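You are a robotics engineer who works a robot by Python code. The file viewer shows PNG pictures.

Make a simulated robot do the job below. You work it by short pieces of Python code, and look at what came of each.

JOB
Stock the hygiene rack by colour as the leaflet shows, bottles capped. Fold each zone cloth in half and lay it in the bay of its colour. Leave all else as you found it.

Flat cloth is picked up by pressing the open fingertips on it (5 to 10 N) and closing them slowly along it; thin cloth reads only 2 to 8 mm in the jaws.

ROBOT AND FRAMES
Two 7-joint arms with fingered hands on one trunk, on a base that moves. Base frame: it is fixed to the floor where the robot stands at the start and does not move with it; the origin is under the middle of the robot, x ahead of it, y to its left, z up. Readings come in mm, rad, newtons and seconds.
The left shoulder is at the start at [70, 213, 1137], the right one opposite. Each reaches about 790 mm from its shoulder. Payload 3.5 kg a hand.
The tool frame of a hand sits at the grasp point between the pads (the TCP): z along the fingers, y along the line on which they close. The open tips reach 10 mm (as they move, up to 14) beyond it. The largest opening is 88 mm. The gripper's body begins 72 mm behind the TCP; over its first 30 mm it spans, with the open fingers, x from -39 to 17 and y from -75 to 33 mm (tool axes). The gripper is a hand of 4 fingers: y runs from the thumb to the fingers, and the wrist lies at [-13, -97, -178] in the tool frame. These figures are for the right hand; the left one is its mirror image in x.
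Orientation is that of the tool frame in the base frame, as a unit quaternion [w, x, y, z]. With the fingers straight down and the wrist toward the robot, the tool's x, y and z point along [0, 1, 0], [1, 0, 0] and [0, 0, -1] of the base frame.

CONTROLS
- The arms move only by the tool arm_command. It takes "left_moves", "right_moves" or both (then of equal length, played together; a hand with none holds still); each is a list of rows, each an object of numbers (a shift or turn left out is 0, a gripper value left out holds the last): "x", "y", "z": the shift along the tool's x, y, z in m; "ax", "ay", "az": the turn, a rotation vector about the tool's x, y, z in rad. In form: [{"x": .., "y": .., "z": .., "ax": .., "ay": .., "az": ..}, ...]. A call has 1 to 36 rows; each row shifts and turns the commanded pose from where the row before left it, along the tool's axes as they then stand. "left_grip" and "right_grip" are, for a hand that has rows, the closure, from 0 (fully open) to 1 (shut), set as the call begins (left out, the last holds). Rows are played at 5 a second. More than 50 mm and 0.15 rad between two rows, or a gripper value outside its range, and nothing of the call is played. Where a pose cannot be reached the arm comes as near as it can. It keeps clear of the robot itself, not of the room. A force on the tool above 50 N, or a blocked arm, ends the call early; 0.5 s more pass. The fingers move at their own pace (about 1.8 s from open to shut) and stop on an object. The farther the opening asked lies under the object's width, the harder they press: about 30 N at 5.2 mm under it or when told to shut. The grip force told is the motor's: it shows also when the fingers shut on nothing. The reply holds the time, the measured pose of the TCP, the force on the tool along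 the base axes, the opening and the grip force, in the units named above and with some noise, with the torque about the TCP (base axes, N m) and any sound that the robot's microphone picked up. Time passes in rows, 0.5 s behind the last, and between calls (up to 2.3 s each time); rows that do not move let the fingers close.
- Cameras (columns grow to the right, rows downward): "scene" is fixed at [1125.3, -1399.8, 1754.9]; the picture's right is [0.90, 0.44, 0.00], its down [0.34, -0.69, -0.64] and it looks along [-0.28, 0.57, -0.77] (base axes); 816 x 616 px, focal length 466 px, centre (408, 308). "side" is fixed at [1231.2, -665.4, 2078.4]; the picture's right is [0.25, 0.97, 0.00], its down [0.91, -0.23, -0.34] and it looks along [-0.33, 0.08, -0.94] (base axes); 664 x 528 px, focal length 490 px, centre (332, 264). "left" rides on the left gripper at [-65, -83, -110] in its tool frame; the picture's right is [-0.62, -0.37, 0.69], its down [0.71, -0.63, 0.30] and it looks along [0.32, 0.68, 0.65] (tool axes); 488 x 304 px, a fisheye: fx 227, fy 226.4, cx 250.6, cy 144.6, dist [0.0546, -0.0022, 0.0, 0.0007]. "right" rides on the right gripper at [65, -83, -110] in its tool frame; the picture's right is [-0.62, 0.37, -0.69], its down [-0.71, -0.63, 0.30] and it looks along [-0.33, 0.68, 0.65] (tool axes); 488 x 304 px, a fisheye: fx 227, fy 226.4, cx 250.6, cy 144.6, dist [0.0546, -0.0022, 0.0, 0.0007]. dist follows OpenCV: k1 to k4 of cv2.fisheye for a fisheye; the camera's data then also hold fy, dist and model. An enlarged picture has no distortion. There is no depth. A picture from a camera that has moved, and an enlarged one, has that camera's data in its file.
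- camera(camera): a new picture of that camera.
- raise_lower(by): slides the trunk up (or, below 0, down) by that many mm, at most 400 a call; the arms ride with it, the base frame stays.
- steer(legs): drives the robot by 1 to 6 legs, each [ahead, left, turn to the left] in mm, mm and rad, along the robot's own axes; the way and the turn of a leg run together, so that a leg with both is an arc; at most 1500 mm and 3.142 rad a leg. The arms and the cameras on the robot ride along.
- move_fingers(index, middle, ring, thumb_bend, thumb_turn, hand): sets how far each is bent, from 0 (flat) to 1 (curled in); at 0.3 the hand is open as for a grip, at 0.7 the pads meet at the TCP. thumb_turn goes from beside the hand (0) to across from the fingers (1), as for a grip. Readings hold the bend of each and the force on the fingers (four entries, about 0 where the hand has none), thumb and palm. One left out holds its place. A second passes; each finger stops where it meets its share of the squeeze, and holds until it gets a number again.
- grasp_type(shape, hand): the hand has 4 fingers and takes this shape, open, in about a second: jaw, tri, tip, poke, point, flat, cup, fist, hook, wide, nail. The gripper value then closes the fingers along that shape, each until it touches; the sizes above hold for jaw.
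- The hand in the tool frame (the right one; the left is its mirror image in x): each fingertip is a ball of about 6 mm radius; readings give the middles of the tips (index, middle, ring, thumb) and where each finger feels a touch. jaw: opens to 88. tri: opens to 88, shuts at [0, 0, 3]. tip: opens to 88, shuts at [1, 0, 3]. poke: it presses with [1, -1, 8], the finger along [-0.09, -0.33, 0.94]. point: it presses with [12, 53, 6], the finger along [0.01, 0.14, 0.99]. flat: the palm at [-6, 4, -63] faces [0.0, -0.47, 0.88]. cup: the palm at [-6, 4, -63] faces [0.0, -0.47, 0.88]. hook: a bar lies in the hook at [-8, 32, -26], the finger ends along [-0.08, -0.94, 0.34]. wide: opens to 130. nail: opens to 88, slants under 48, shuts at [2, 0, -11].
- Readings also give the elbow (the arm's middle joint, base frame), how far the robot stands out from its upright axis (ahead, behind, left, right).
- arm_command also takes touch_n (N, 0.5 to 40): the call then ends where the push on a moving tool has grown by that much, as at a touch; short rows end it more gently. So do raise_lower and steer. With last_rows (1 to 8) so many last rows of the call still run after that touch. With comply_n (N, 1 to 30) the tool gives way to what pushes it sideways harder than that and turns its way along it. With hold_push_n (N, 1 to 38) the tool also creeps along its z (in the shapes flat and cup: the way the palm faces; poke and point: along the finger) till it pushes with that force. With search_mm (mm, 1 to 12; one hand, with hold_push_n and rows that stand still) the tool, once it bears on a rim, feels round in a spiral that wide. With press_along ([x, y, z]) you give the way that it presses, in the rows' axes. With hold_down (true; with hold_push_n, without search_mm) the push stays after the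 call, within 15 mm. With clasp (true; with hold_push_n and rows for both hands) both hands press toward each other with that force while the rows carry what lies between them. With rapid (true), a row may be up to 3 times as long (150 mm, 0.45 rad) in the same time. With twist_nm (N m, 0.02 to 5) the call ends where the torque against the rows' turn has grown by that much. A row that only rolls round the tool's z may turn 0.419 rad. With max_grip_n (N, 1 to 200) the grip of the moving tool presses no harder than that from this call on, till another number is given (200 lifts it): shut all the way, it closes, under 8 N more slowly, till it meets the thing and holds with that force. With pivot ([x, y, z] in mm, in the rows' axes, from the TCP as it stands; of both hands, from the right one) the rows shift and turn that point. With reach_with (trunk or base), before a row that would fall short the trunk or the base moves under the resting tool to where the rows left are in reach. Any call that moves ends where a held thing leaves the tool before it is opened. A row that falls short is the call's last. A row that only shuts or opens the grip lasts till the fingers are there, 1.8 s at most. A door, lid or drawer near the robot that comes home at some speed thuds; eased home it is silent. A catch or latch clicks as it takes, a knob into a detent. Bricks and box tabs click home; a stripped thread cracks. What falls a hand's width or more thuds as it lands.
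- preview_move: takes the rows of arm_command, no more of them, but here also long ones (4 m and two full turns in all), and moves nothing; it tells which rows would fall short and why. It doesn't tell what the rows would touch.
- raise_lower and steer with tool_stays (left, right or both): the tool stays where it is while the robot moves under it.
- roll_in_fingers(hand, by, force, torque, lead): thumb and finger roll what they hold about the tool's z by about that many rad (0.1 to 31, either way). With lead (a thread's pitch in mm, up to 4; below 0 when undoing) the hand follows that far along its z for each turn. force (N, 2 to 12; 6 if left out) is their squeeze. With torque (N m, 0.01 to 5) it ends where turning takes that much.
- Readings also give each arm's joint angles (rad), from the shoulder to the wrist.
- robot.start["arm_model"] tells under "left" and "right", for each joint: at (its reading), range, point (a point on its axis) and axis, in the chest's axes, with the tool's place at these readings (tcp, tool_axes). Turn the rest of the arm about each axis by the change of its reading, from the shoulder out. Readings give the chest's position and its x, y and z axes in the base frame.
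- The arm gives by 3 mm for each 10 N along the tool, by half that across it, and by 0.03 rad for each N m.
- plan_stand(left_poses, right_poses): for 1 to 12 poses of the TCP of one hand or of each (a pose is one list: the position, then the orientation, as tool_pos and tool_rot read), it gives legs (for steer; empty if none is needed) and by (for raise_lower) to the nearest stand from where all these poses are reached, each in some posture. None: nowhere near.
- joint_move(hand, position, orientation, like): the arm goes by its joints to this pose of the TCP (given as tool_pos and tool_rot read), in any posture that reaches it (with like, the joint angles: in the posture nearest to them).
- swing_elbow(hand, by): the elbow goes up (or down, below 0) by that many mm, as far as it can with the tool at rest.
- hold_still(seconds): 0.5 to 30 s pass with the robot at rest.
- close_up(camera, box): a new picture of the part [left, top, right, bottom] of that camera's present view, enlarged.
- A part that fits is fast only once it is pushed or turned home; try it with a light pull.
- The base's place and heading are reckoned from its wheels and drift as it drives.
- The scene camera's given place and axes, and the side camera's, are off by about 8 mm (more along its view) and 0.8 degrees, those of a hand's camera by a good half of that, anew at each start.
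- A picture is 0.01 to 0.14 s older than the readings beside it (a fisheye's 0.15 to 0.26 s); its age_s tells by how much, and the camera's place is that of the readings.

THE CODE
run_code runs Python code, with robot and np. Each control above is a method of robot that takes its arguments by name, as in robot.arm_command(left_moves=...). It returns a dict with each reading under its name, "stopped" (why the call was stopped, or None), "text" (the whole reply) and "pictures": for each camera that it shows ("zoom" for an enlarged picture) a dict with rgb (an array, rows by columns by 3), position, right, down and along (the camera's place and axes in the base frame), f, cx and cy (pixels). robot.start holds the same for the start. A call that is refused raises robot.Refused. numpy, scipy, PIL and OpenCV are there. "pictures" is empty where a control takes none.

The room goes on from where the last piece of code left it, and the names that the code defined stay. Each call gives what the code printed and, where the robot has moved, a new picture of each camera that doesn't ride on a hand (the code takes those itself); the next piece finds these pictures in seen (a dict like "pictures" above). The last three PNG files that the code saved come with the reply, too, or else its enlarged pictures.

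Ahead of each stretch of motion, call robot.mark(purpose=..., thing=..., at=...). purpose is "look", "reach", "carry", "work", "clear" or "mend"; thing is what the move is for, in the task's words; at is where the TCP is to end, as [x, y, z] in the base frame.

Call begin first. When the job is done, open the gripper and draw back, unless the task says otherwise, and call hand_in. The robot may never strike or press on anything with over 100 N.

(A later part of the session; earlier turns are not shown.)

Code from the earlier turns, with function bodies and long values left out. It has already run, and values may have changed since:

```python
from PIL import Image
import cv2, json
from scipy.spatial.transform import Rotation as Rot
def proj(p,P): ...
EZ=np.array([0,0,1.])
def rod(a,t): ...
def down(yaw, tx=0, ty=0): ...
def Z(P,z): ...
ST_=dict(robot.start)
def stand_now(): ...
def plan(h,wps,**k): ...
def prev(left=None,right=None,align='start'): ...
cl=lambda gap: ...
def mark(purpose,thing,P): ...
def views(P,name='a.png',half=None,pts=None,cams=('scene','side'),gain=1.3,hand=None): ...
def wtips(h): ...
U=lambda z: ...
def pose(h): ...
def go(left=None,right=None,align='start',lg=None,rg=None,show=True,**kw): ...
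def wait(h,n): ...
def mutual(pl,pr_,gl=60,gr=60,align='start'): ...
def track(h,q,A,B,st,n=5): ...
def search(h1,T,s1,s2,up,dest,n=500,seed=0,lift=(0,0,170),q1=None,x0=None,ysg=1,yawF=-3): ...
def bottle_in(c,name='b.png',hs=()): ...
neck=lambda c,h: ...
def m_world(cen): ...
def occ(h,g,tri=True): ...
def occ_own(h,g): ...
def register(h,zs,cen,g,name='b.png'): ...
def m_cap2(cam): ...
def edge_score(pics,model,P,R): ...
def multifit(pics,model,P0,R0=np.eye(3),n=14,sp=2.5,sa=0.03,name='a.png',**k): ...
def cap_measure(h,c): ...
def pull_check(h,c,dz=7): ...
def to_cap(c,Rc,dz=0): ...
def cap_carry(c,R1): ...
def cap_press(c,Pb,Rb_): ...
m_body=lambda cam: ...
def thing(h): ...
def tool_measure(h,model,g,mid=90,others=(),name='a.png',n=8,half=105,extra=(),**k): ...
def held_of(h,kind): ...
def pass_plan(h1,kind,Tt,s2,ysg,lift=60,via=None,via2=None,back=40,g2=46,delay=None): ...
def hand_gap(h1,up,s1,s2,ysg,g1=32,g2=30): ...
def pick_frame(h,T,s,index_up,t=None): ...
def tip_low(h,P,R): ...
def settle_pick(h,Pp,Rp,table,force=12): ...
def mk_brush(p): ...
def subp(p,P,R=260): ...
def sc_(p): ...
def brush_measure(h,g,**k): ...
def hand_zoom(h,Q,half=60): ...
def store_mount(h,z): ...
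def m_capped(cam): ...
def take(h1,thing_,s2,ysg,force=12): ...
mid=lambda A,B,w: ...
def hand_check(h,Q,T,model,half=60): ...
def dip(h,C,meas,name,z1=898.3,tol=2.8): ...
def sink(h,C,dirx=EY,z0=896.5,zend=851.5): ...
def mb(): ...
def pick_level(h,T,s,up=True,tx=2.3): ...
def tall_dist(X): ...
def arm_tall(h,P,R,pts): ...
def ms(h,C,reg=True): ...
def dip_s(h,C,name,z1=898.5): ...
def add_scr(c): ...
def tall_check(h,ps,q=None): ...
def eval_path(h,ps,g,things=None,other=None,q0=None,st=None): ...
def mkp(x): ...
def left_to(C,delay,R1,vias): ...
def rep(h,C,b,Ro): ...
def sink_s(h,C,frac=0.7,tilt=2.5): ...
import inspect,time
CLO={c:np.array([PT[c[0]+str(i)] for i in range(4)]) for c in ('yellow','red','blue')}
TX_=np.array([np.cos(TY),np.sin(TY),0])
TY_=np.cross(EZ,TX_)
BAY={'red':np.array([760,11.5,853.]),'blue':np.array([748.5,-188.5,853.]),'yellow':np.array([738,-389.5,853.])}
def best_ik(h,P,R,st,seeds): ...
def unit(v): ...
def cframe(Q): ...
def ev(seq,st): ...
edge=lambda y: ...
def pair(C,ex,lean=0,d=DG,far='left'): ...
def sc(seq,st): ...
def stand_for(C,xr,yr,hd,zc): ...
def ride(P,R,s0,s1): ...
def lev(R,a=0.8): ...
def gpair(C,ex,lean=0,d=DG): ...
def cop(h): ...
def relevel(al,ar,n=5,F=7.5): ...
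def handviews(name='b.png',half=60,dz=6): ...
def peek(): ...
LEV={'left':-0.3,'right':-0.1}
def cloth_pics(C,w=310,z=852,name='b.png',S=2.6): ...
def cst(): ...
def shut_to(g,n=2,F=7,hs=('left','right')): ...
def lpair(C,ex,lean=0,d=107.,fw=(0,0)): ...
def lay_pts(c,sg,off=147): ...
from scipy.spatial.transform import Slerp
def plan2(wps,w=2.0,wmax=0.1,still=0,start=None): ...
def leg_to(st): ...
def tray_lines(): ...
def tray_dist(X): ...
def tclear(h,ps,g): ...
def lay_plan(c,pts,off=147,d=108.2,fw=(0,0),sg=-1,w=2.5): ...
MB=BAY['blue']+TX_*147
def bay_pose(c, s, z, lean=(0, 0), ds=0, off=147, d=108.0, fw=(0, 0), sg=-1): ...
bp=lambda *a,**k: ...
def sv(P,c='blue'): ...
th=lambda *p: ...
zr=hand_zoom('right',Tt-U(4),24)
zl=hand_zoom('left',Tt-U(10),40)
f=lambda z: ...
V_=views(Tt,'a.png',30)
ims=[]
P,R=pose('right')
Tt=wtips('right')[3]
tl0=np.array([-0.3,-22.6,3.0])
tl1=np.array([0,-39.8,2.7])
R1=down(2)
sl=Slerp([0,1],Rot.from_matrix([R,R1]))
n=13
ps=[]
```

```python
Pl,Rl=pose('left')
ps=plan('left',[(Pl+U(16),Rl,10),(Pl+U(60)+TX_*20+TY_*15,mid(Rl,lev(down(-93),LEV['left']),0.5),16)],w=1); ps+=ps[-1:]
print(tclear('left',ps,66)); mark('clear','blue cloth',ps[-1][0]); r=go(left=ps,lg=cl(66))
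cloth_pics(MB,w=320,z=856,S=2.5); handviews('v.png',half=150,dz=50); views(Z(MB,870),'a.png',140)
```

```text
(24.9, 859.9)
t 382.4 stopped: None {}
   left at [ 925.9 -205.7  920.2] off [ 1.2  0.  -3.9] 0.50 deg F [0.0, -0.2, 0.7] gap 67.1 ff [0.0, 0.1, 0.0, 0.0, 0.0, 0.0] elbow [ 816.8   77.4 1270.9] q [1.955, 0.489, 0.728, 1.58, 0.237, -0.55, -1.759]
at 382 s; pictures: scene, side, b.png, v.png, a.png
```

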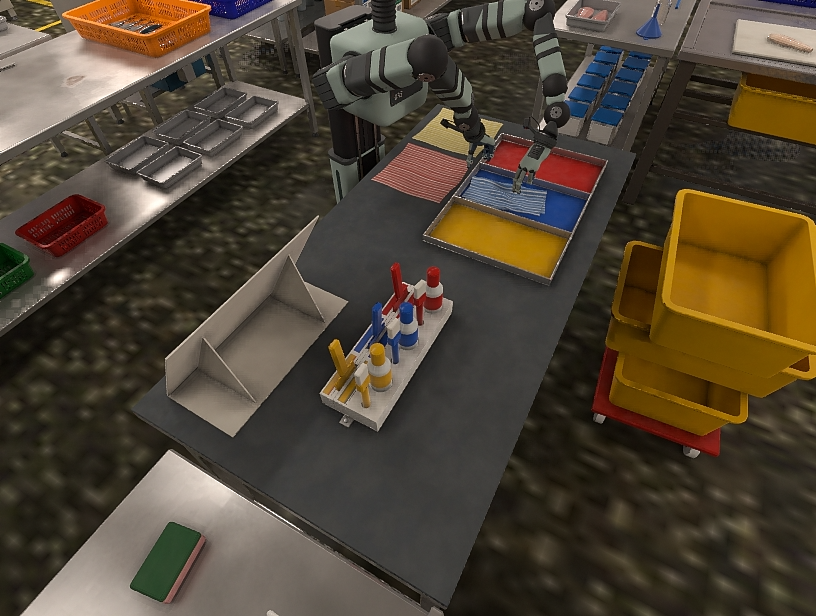

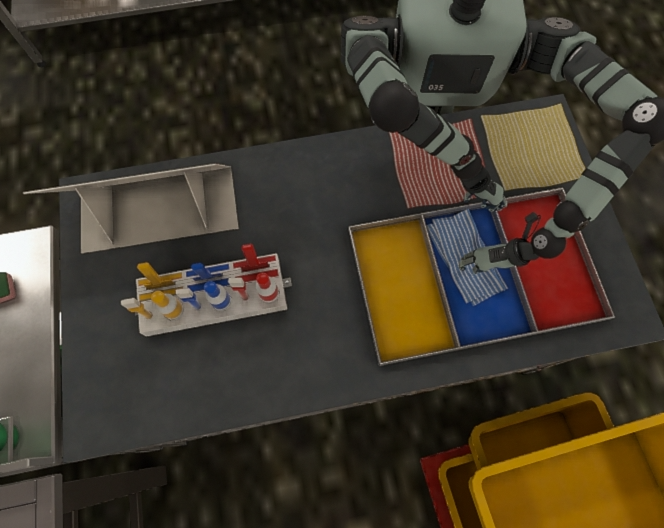

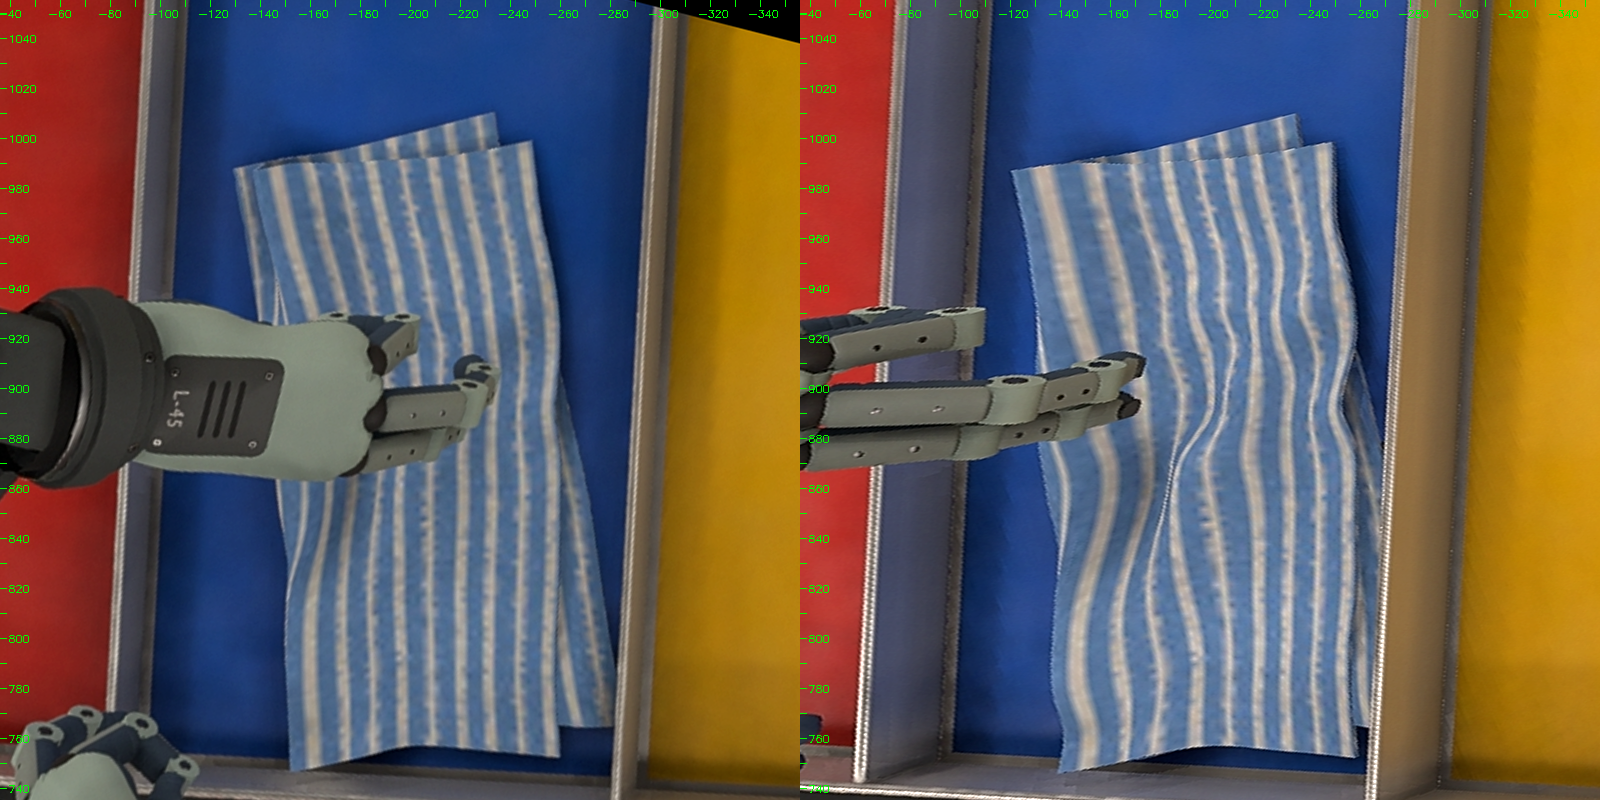

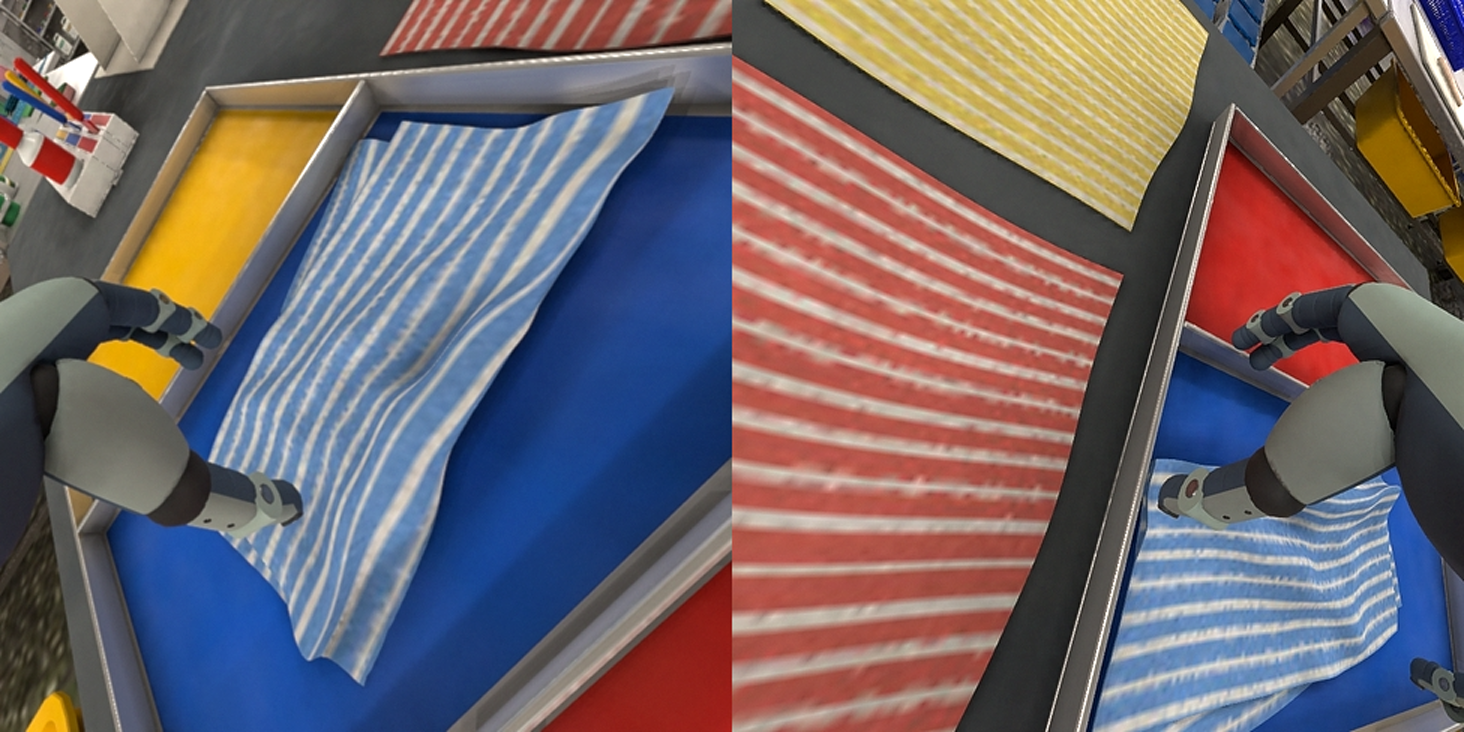

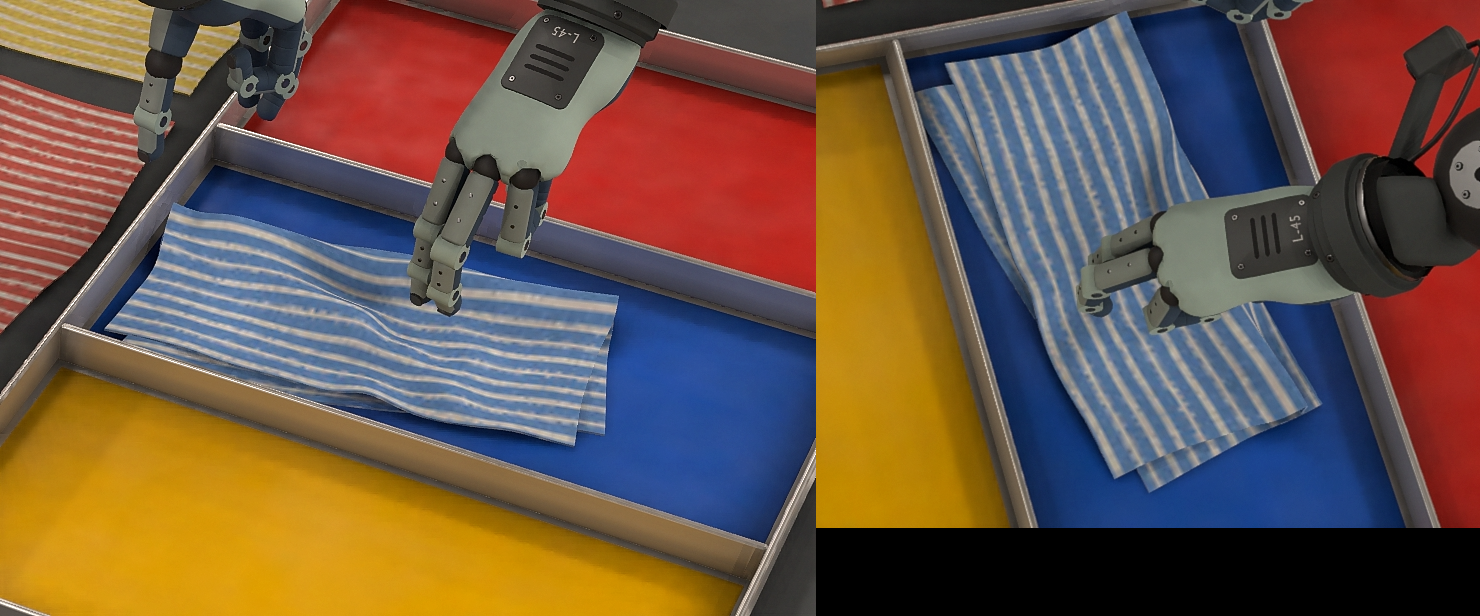

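```python
Rf=rod(TX_,-np.radians(13))@lev(down(84),LEV['right']); fl=np.array([0,39.8,2.9])
fp=lambda *p:np.array(p,float)-Rf@fl
P,R=pose('right')
ps=plan('right',[(fp(780,-215,902),Rf,22),(fp(783,-229,885),Rf,12),(fp(783,-229,869),Rf,8)],w=1.5)
end=[(fp(789,-251,862),Rf)]
print(tclear('right',ps,66),tclear('right',end,66),tclear('right',[(fp(783,-229,862),Rf)],66)); m=mutual([pose('left')],ps+end,66,66); print(eval_path('right',ps,66))
print(np.round(ps[-1][0]+Rf@np.array([0,-39.8,2.7]),1))
```

```text
(8.8, 863.7) (23.7, 856.7) (4.7, 856.7)
hand to hand (69, 0)
{'e': np.float64(0.10952009073753294), 'q2': np.float64(-0.060243970380531045), 'q4': np.float64(2.0252201427544168), 'stand': np.float64(453.31649933908983), 'tall': np.float64(349.38335648051293), 'thing': 1000000000.0, 'lim': np.float64(0.341186029619469), 'dq': np.float64(1.848500153179476), 'q': array([ 2.1,  0.1,  0.6,  1.9,  0.2, -0.2, -1.5])}
[ 774.8 -306.1  886.9]
at 382 s; pictures: none, as the robot has not moved
```

```python
Rf=rod(TX_,-np.radians(16))@lev(down(84),LEV['right'])
ps=plan('right',[(fp(780,-215,902),Rf,22),(fp(783,-230,885),Rf,12),(fp(783,-230,868),Rf,8)],w=1.5)
print(tclear('right',ps,66),tclear('right',[(fp(783,-230,862),Rf)],66))
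mark('work','blue cloth',fp(789,-251,862)); go(right=ps)
r=go(right=wait('right',4),hold_push_n=2.5); print(ST_['right_mean force'],wtips('right'))
cloth_pics(MB,w=320,z=856,S=2.5)
```

```text
(11.0, 862.8) (6.7, 856.8)
t 385.1 stopped: None {}
   right at [ 778.9 -267.1  881.7] off [-0.2  0.5  0. ] 0.22 deg F [0.3, 1.0, -0.3] gap 65.9 ff [0.0, 0.1, 0.0, 0.0, 0.1, 0.0] elbow [ 679.1 -449.6 1321.8] q [2.103, 0.045, 0.625, 1.937, 0.19, -0.199, -1.487]
t 386.3 stopped: None {}
   right at [ 778.9 -268.2  877.9] off [-0.  -1.1 -3.8] 0.12 deg F [-0.6, 0.9, -0.2] gap 65.9 ff [0.0, 0.0, 0.0, 0.0, 0.0, 0.0] elbow [ 682.1 -450.2 1319.1] q [2.094, 0.045, 0.618, 1.932, 0.187, -0.194, -1.494]
[-0.01, -0.13, -0.31] [[ 776.1 -231.6  863.7]
 [ 789.7 -232.7  864.1]
 [ 800.5 -263.7  924. ]
 [ 774.3 -307.3  886.4]]
at 386 s; pictures: scene, side, b.png
```

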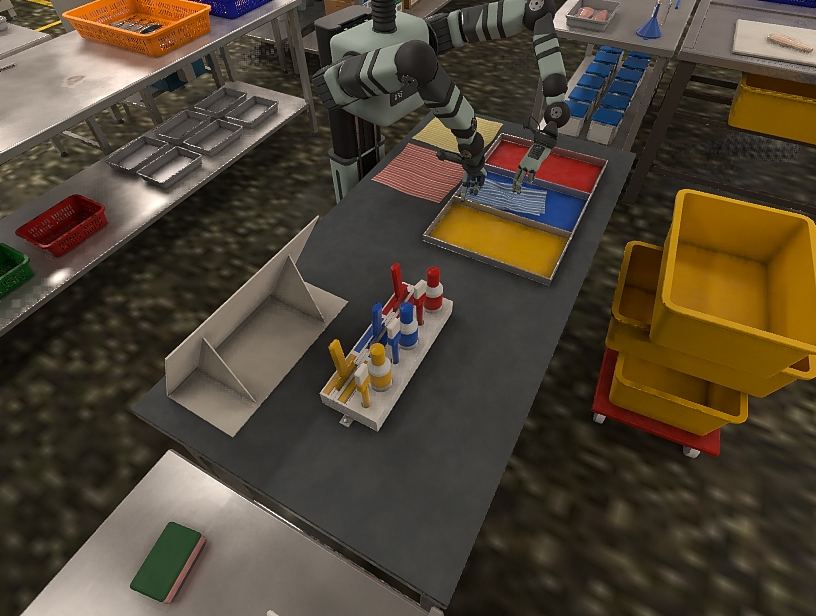

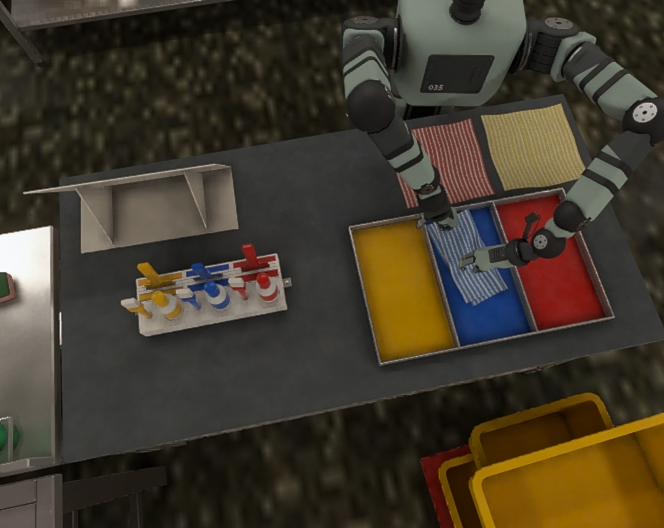

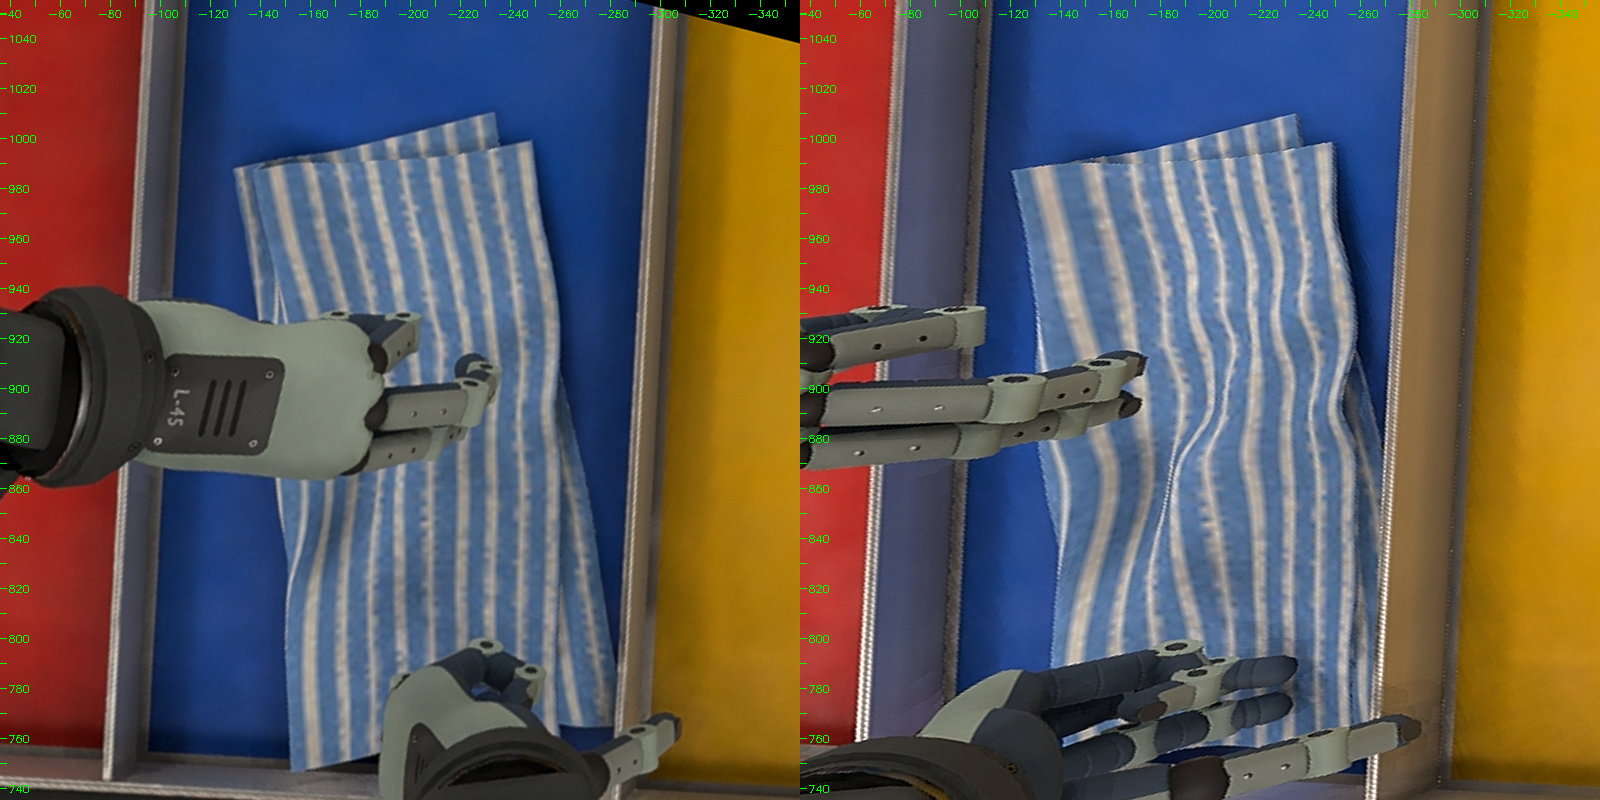

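```python
P,R=pose('right'); dv=np.array([7,-21,0.])
ps=[(P-U(1.0),R)]*3+[(P-U(1.0)+dv*k/8,R) for k in range(1,5)]
r=go(right=ps,hold_push_n=2.5); print(wtips('right'))
cloth_pics(MB,w=320,z=856,S=2.5); handviews('v.png',half=150,dz=30)
```

```text
t 388.2 stopped: None {}
   right at [ 783.6 -278.4  877. ] off [1.2 0.3 0.1] 0.10 deg F [0.3, -0.3, 0.3] gap 63.6 ff [0.1, 0.1, 0.1, 0.1, 0.0, 0.0] elbow [ 677.9 -451.8 1316.2] q [2.094, 0.065, 0.597, 1.923, 0.178, -0.208, -1.518]
[[ 780.2 -242.3  863.5]
 [ 794.7 -243.4  862.9]
 [ 805.2 -274.   923.1]
 [ 778.9 -317.5  885.5]]
at 388 s; pictures: scene, side, b.png, v.png
```

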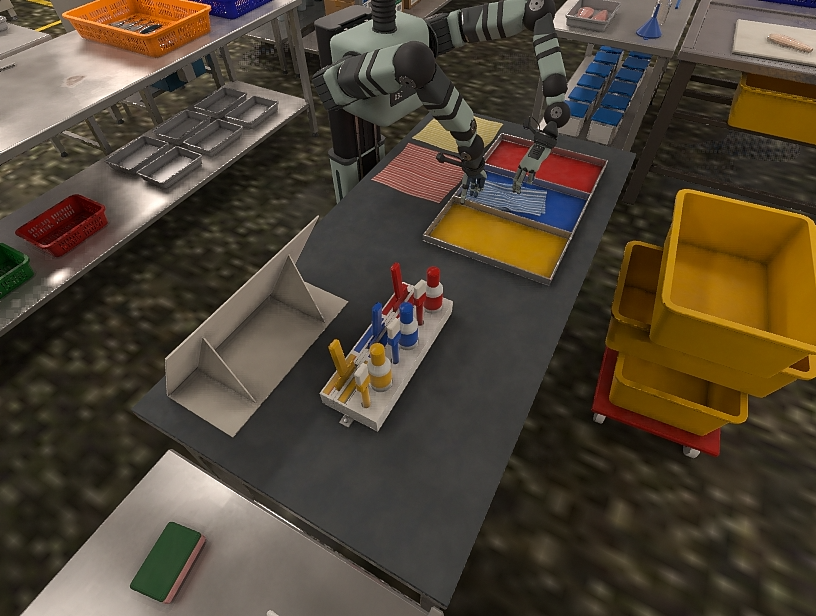

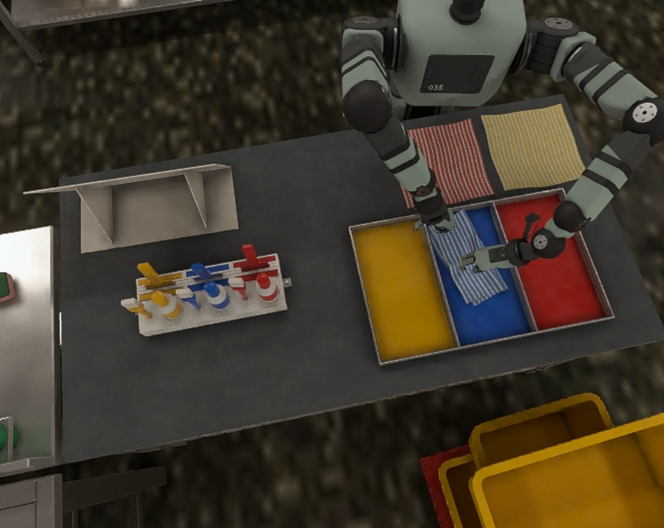

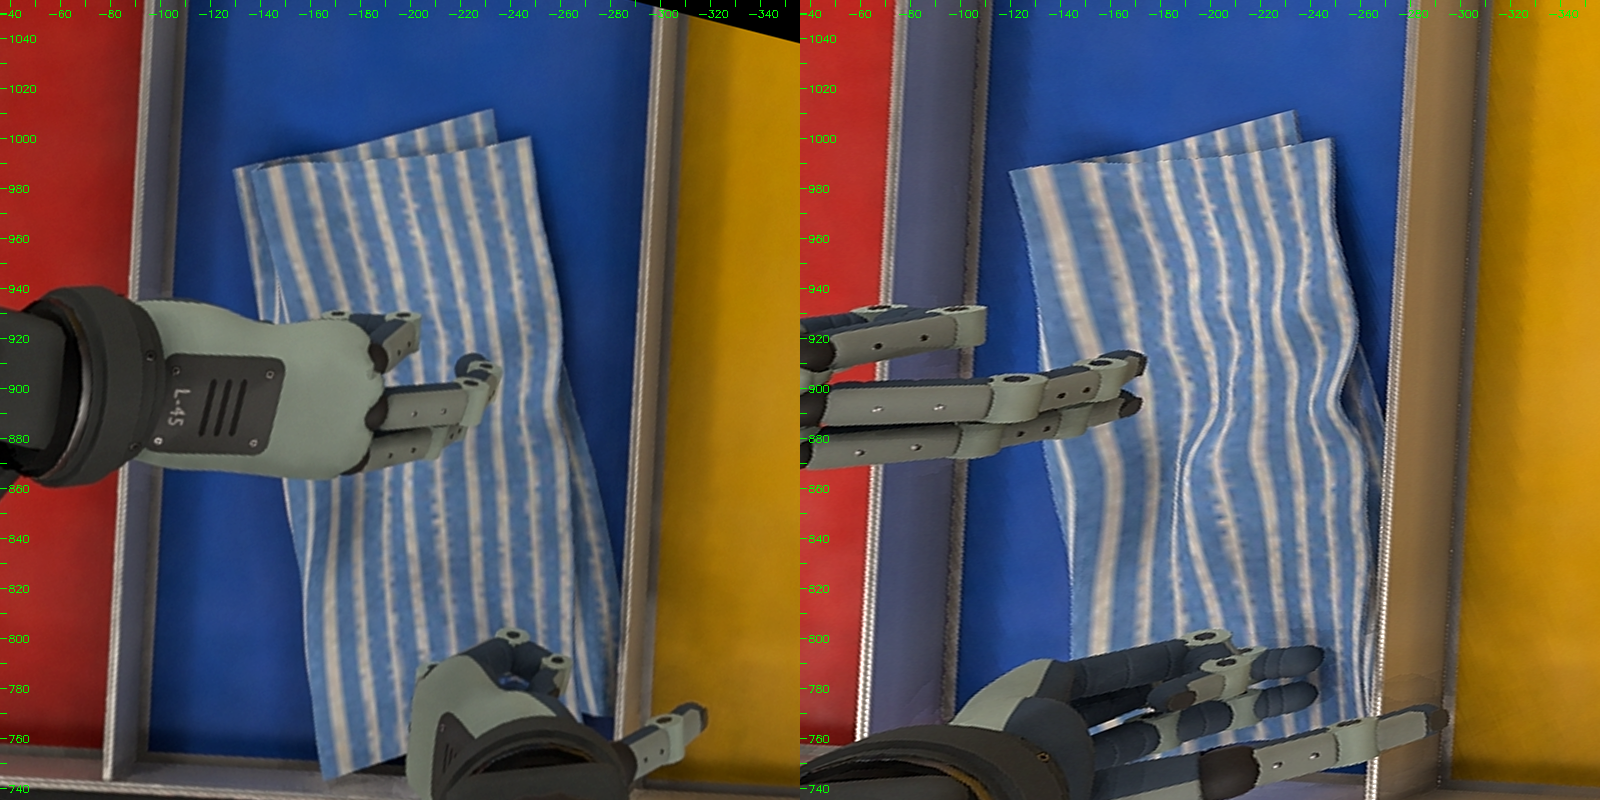

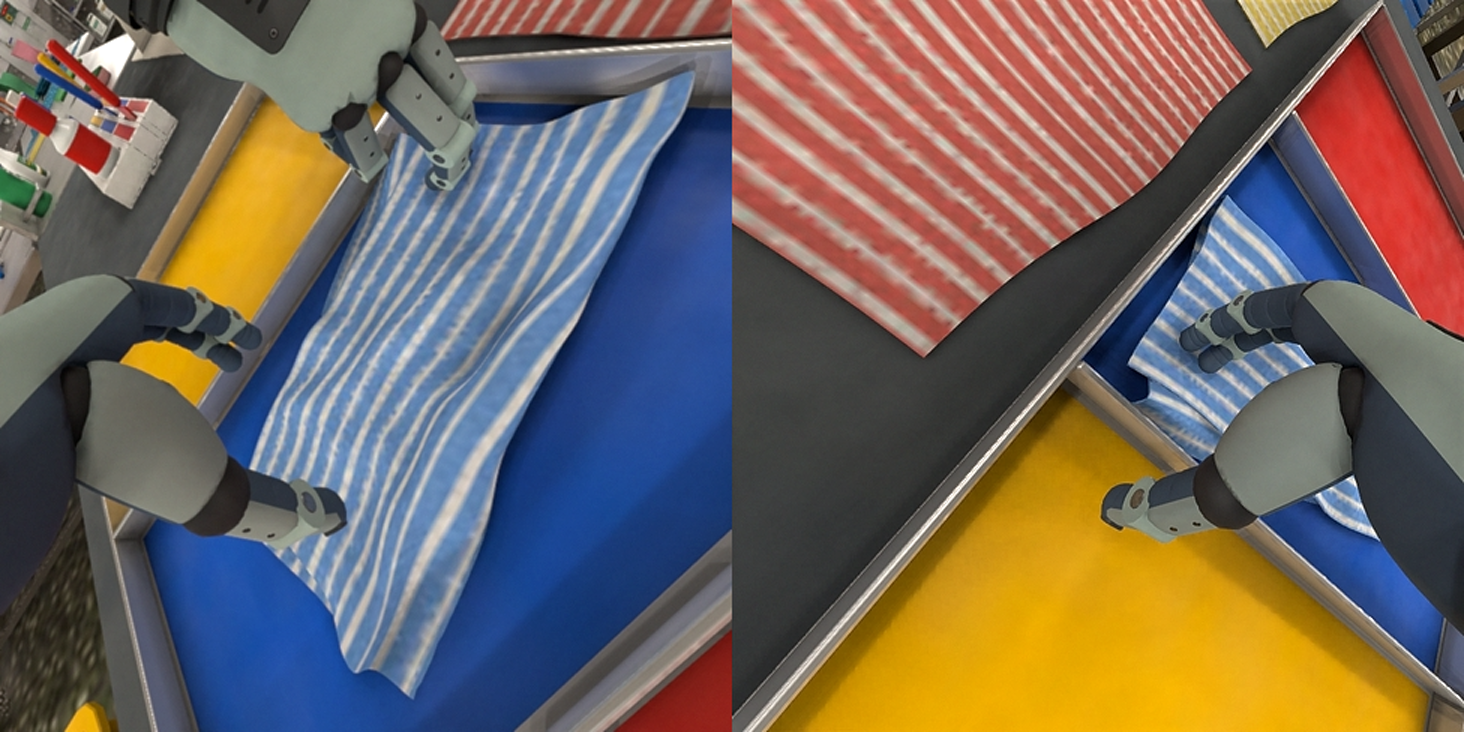

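```python
P,R=pose('right'); dv=np.array([9,27,0.])
ps=[(P-U(0.5)+dv*k/7,R) for k in range(1,8)]
print(tclear('right',ps,64))
if tclear('right',ps,64)[0]>2.5:
    mark('work','blue cloth',ps[-1][0]); r=go(right=ps,hold_push_n=2.5); print(wtips('right'))
    cloth_pics(MB,w=320,z=856,S=2.5); handviews('v.png',half=150,dz=30)
```

```text
(2.2, 857.8)
at 388 s; pictures: none, as the robot has not moved
```

```python
P,R=pose('right'); F0=P+R@fl
ps=[]
for k in range(1,8):
    Rk=rod(TX_,-np.radians(4*min(1,k/2)))@R; ps.append((F0-U(0.5)+dv*k/7-Rk@fl,Rk))
print(tclear('right',ps,64))
mark('work','blue cloth',ps[-1][0]); r=go(right=ps,hold_push_n=2.5); print(wtips('right'))
cloth_pics(MB,w=320,z=856,S=2.5); handviews('v.png',half=150,dz=30)
```

```text
(7.3, 857.9)
t 390.1 stopped: None {}
   right at [ 791.2 -251.7  878.5] off [-1.5 -1.3 -0.5] 0.49 deg F [0.4, -1.0, 7.2] gap 64.8 ff [0.0, 0.1, 0.0, 0.0, 0.0, 0.0] elbow [ 687.5 -419.3 1317. ] q [2.093, -0.056, 0.651, 1.85, 0.237, -0.237, -1.426]
[[ 788.4 -215.7  861.6]
 [ 802.3 -217.6  862.3]
 [ 812.8 -244.4  924.3]
 [ 786.5 -290.2  889.4]]
at 390 s; pictures: scene, side, b.png, v.png
```

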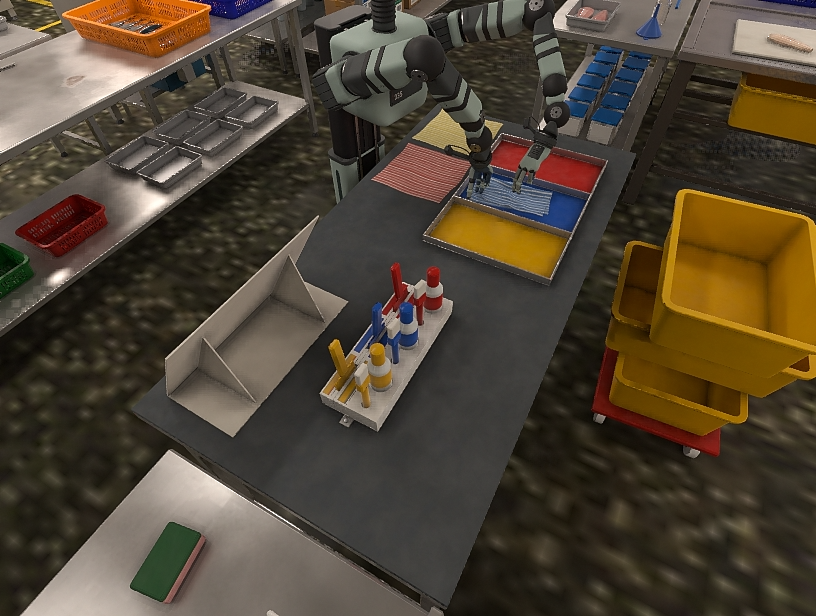

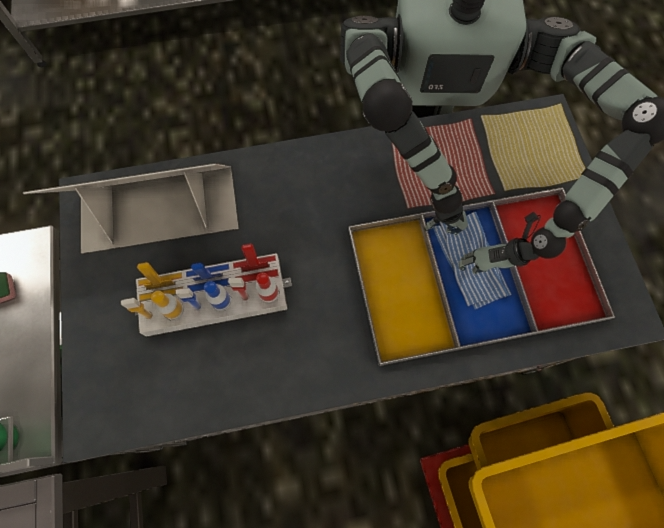

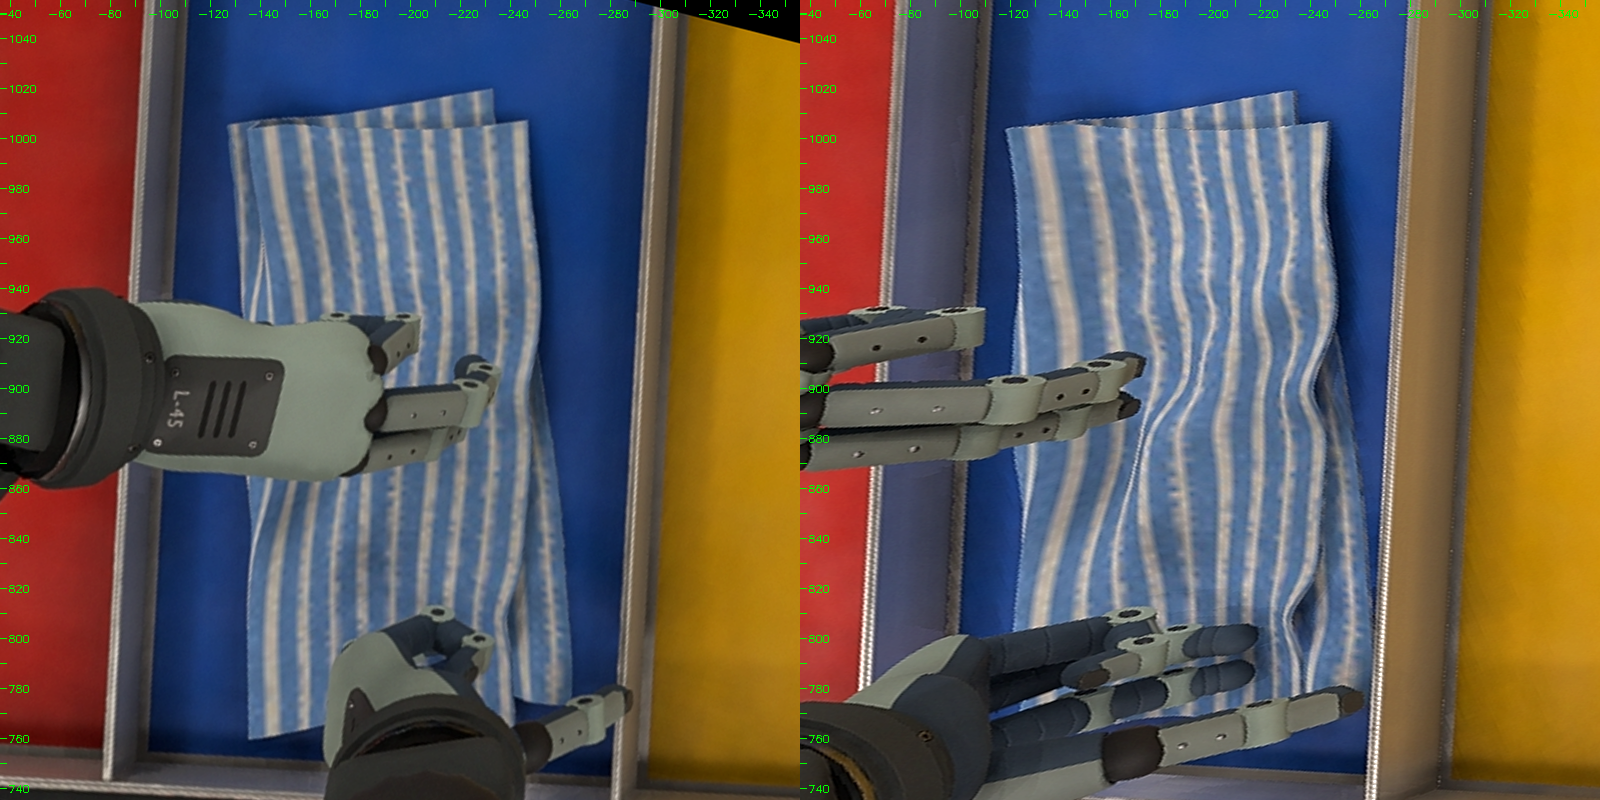

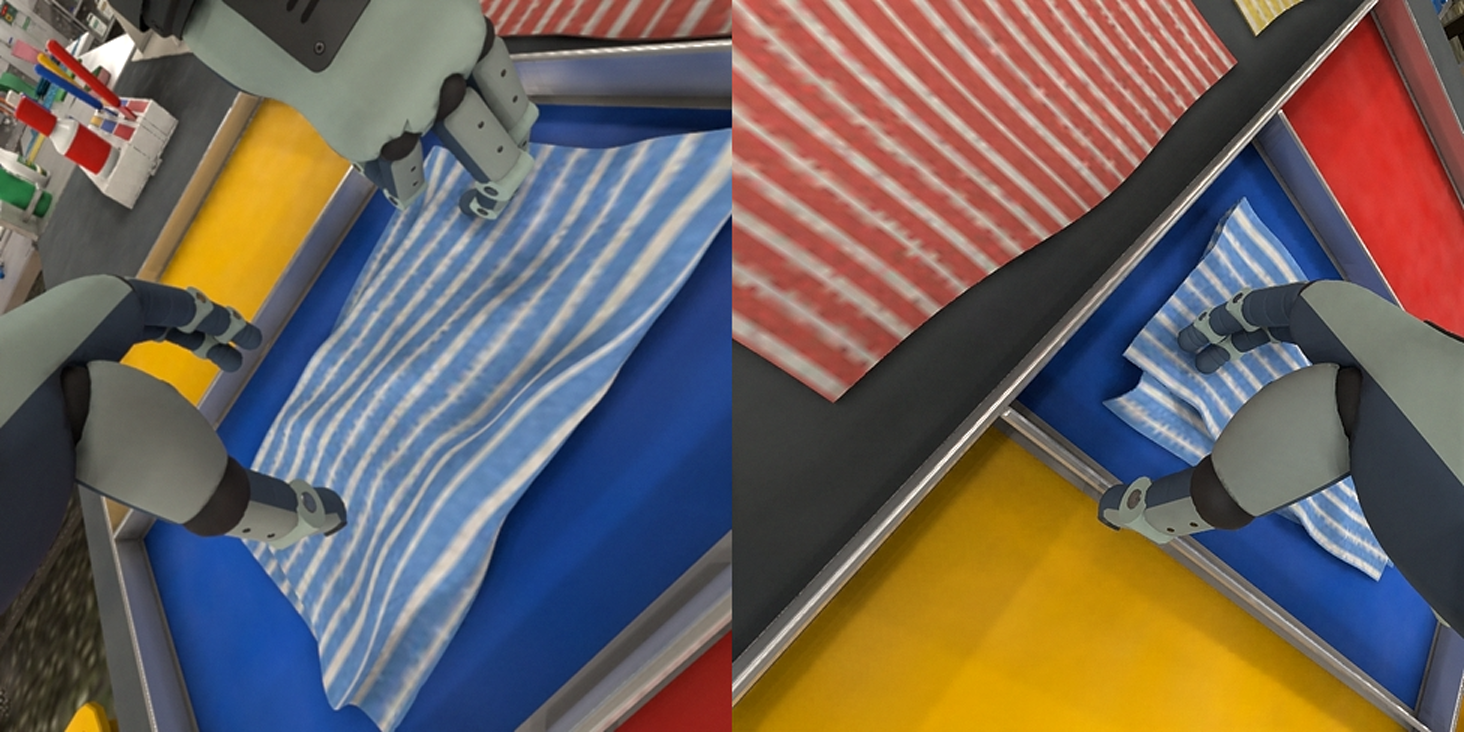

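```python
def lpair(C,ex,lean=0,d=107.,fw=(0,0),far='left'):
    G=pair(C,ex,0,d,far); ey=np.cross(EZ,ex); B=rod(ex,-np.radians(lean))
    return {h:(G[h][0],B@rod(ey,-np.radians(f))@lev(G[h][1],LEV[h])) for h,f in zip(('left','right'),fw)}
def bay_pose(c,s,z,lean=(0,0),ds=0,off=147,d=108.0,fw=(0,0),sg=-1,far='left'):
    M=BAY[c]+TX_*off; e=unit(TX_*np.sqrt(4*d*d-ds*ds)-sg*TY_*ds); C_=Z(M+sg*TY_*(s+ds/2-98),z)
    return {h:lpair(C_,e,sg*l,d=d,fw=fw,far=far)[h] for h,l in zip(('left','right'),lean)}
KEY=[(-26,1010,6),(-26,966,8),(78,920,22),(128,886,25)]
t0=time.time()
for far in ('left','right'):
  for sg in (1,-1):
    for f in (0,12):
        fw=(f,0) if far=='left' else (0,f)
        seq=[bay_pose('red',s,z,(l,l),sg=sg,far=far,fw=fw) for s,z,l in KEY]; res=[]
        for zc in (1190,1120):
            for hd in ((-0.05,0.03,0.1,0.18) if far=='left' else (0.25,0.35,0.45,0.55,0.65)):
                for (x,y) in (((422,-112),) if far=='left' else ((418,-115),(415,-160),(412,-210))):
                    st=(x,y,hd,zc); m,det=sc(seq,st); res.append((round(float(m),2),st,[tuple(map(float,d)) for d in det]))
        res.sort(key=lambda r:-r[0]); print(far,sg,f,res[:2],[r_ for r_ in res if r_[1][3]==1190][:1])
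print(time.time()-t0)
```

```text
left 1 0 [(0.01, (422, -112, 0.03, 1120), [(0.05, 0.66), (-0.29, 1.41)]), (-0.07, (422, -112, -0.05, 1120), [(0.22, 0.85), (-0.37, 1.23)])] [(-0.14, (422, -112, 0.03, 1190), [(0.07, 0.26), (-0.33, 1.35)])]
left 1 12 [(0.14, (422, -112, 0.18, 1120), [(-0.06, 0.74), (-0.1, 1.58)]), (0.1, (422, -112, 0.1, 1120), [(0.1, 0.92), (-0.2, 1.49)])] [(0.07, (422, -112, 0.1, 1190), [(0.11, 0.73), (-0.23, 1.43)])]
left -1 0 [(0.1, (422, -112, -0.05, 1120), [(0.02, 0.76), (-0.2, 1.38)]), (0.08, (422, -112, -0.05, 1190), [(0.01, 0.79), (-0.22, 1.41)])] [(0.08, (422, -112, -0.05, 1190), [(0.01, 0.79), (-0.22, 1.41)])]
left -1 12 [(0.22, (422, -112, 0.1, 1120), [(-0.08, 0.88), (-0.01, 1.55)]), (0.2, (422, -112, 0.1, 1190), [(-0.1, 0.87), (-0.03, 1.57)])] [(0.2, (422, -112, 0.1, 1190), [(-0.1, 0.87), (-0.03, 1.57)])]
right 1 0 [(0.23, (418, -115, 0.55, 1120), [(-0.07, 1.42), (0.29, 1.0)]), (0.21, (418, -115, 0.55, 1190), [(-0.09, 1.29), (0.28, 0.96)])] [(0.21, (418, -115, 0.55, 1190), [(-0.09, 1.29), (0.28, 0.96)])]
right 1 12 [(0.36, (418, -115, 0.45, 1120), [(0.06, 1.54), (0.18, 1.1)]), (0.33, (418, -115, 0.45, 1190), [(0.04, 1.42), (0.16, 1.05)])] [(0.33, (418, -115, 0.45, 1190), [(0.04, 1.42), (0.16, 1.05)])]
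right -1 0 [(0.16, (418, -115, 0.35, 1190), [(-0.06, 1.65), (0.1, 0.77)]), (0.16, (418, -115, 0.45, 1120), [(-0.14, 1.52), (0.28, 0.95)])] [(0.16, (418, -115, 0.35, 1190), [(-0.06, 1.65), (0.1, 0.77)])]
right -1 12 [(0.29, (418, -115, 0.35, 1120), [(-0.01, 1.64), (0.17, 1.03)]), (0.26, (415, -160, 0.45, 1120), [(-0.04, 1.43), (0.18, 0.96)])] [(0.24, (418, -115, 0.35, 1190), [(-0.06, 1.65), (0.19, 1.07)])]
13.441837549209595
at 390 s; pictures: none, as the robot has not moved
```

```python
def pinch_line(c):
    Cc,ex,ey=cframe(CLO[c]); a=np.radians(-3.6); ex=np.array([np.cos(a),np.sin(a),0]); ey=np.cross(EZ,ex)
    return Cc+ex*3.0-ey*1.5,ex,ey
Cr,exr,eyr=pinch_line('red'); s0=stand_now()
for hd in (-0.05,0.0,0.04):
    for yr in (50,80,110):
        st=stand_for(Cr,462,yr,hd,s0[3]); print(hd,yr,np.round(st).tolist(),sc([lpair(Z(Cr,z),exr,d=106) for z in (861,930,1000)],st))
SP=stand_for(Cr,462,80,0.0,s0[3])
Gp=lpair(Z(Cr,906),exr,d=106); T={h:ride(*Gp[h],SP,s0) for h in Gp}
P,R=pose('right'); Pl,Rl=pose('left')
w1={'left':(Pl+(T['left'][0]-Pl)*0.25+U(2),mid(Rl,T['left'][1],0.25)),'right':(P+U(24),R)}
w2={'left':(Pl+(T['left'][0]-Pl)*0.6+U(4),mid(Rl,T['left'][1],0.6)),'right':(Z(P+(T['right'][0]-P)*0.4,916),mid(R,T['right'][1],0.5))}
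ps=plan2([(w1,16),(w2,22),(T,22)],w=1.5,wmax=0.13,still=1)
print(len(ps['left']),[tclear(h,ps[h],66) for h in ps],T['left'][0],T['right'][0]); m=mutual(ps['left'],ps['right'],66,66)
if m>30:
    mark('clear','blue cloth',T['right'][0]); r=go(**ps,lg=cl(62),rg=cl(62))
    cloth_pics(MB,w=320,z=856,S=2.5)
```

```text
-0.05 50 [123.0, -206.0, -0.0, 1192.0] (np.float64(0.29063335984869504), [(np.float64(0.24), np.float64(0.98)), (np.float64(0.34), np.float64(1.95))])
-0.05 80 [122.0, -236.0, -0.0, 1192.0] (np.float64(0.30629163414923877), [(np.float64(0.31), np.float64(1.01)), (np.float64(0.25), np.float64(1.89))])
-0.05 110 [120.0, -266.0, -0.0, 1192.0] (np.float64(0.3130421340792748), [(np.float64(0.36), np.float64(1.02)), (np.float64(0.15), np.float64(1.81))])
0.0 50 [125.0, -230.0, 0.0, 1192.0] (np.float64(0.2617964452445572), [(np.float64(0.21), np.float64(0.94)), (np.float64(0.33), np.float64(1.96))])
0.0 80 [125.0, -260.0, 0.0, 1192.0] (np.float64(0.2800285517003629), [(np.float64(0.27), np.float64(0.97)), (np.float64(0.23), np.float64(1.89))])
0.0 110 [125.0, -290.0, 0.0, 1192.0] (np.float64(0.2888754096187877), [(np.float64(0.33), np.float64(0.98)), (np.float64(0.14), np.float64(1.81))])
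0.04 50 [128.0, -248.0, 0.0, 1192.0] (np.float64(0.2383294583282374), [(np.float64(0.18), np.float64(0.9)), (np.float64(0.32), np.float64(1.96))])
0.04 80 [129.0, -278.0, 0.0, 1192.0] (np.float64(0.25888551846461), [(np.float64(0.24), np.float64(0.93)), (np.float64(0.22), np.float64(1.89))])
0.04 110 [130.0, -308.0, 0.0, 1192.0] (np.float64(0.2696033962094604), [(np.float64(0.3), np.float64(0.95)), (np.float64(0.12), np.float64(1.81))])
8 [(29.7, 897.3), (12.2, 862.9)] [ 982.8 -236.6  906. ] [ 782.2 -167.8  906. ]
hand to hand (77, 0)
t 392.0 stopped: None {}
   left at [ 982.7 -236.1  906.2] off [-0.4  1.4  0.5] 0.22 deg F [0.3, -0.2, -0.4] gap 62.0 ff [0.0, 0.0, 0.0, 0.0, 0.0, 0.1] elbow [ 828.5   18.8 1233.7] q [1.796, 0.286, 0.721, 1.119, 0.176, -0.833, -1.806]
   right at [ 782.6 -167.7  905. ] off [ 0.9  0.3 -2.8] 0.48 deg F [0.3, 0.2, 0.0] gap 62.5 ff [0.0, 0.0, 0.1, 0.0, 0.1, 0.0] elbow [ 688.9 -443.3 1302.1] q [2.026, 0.038, 0.775, 1.972, 0.099, 0.058, -1.23]
at 392 s; pictures: scene, side, b.png
```

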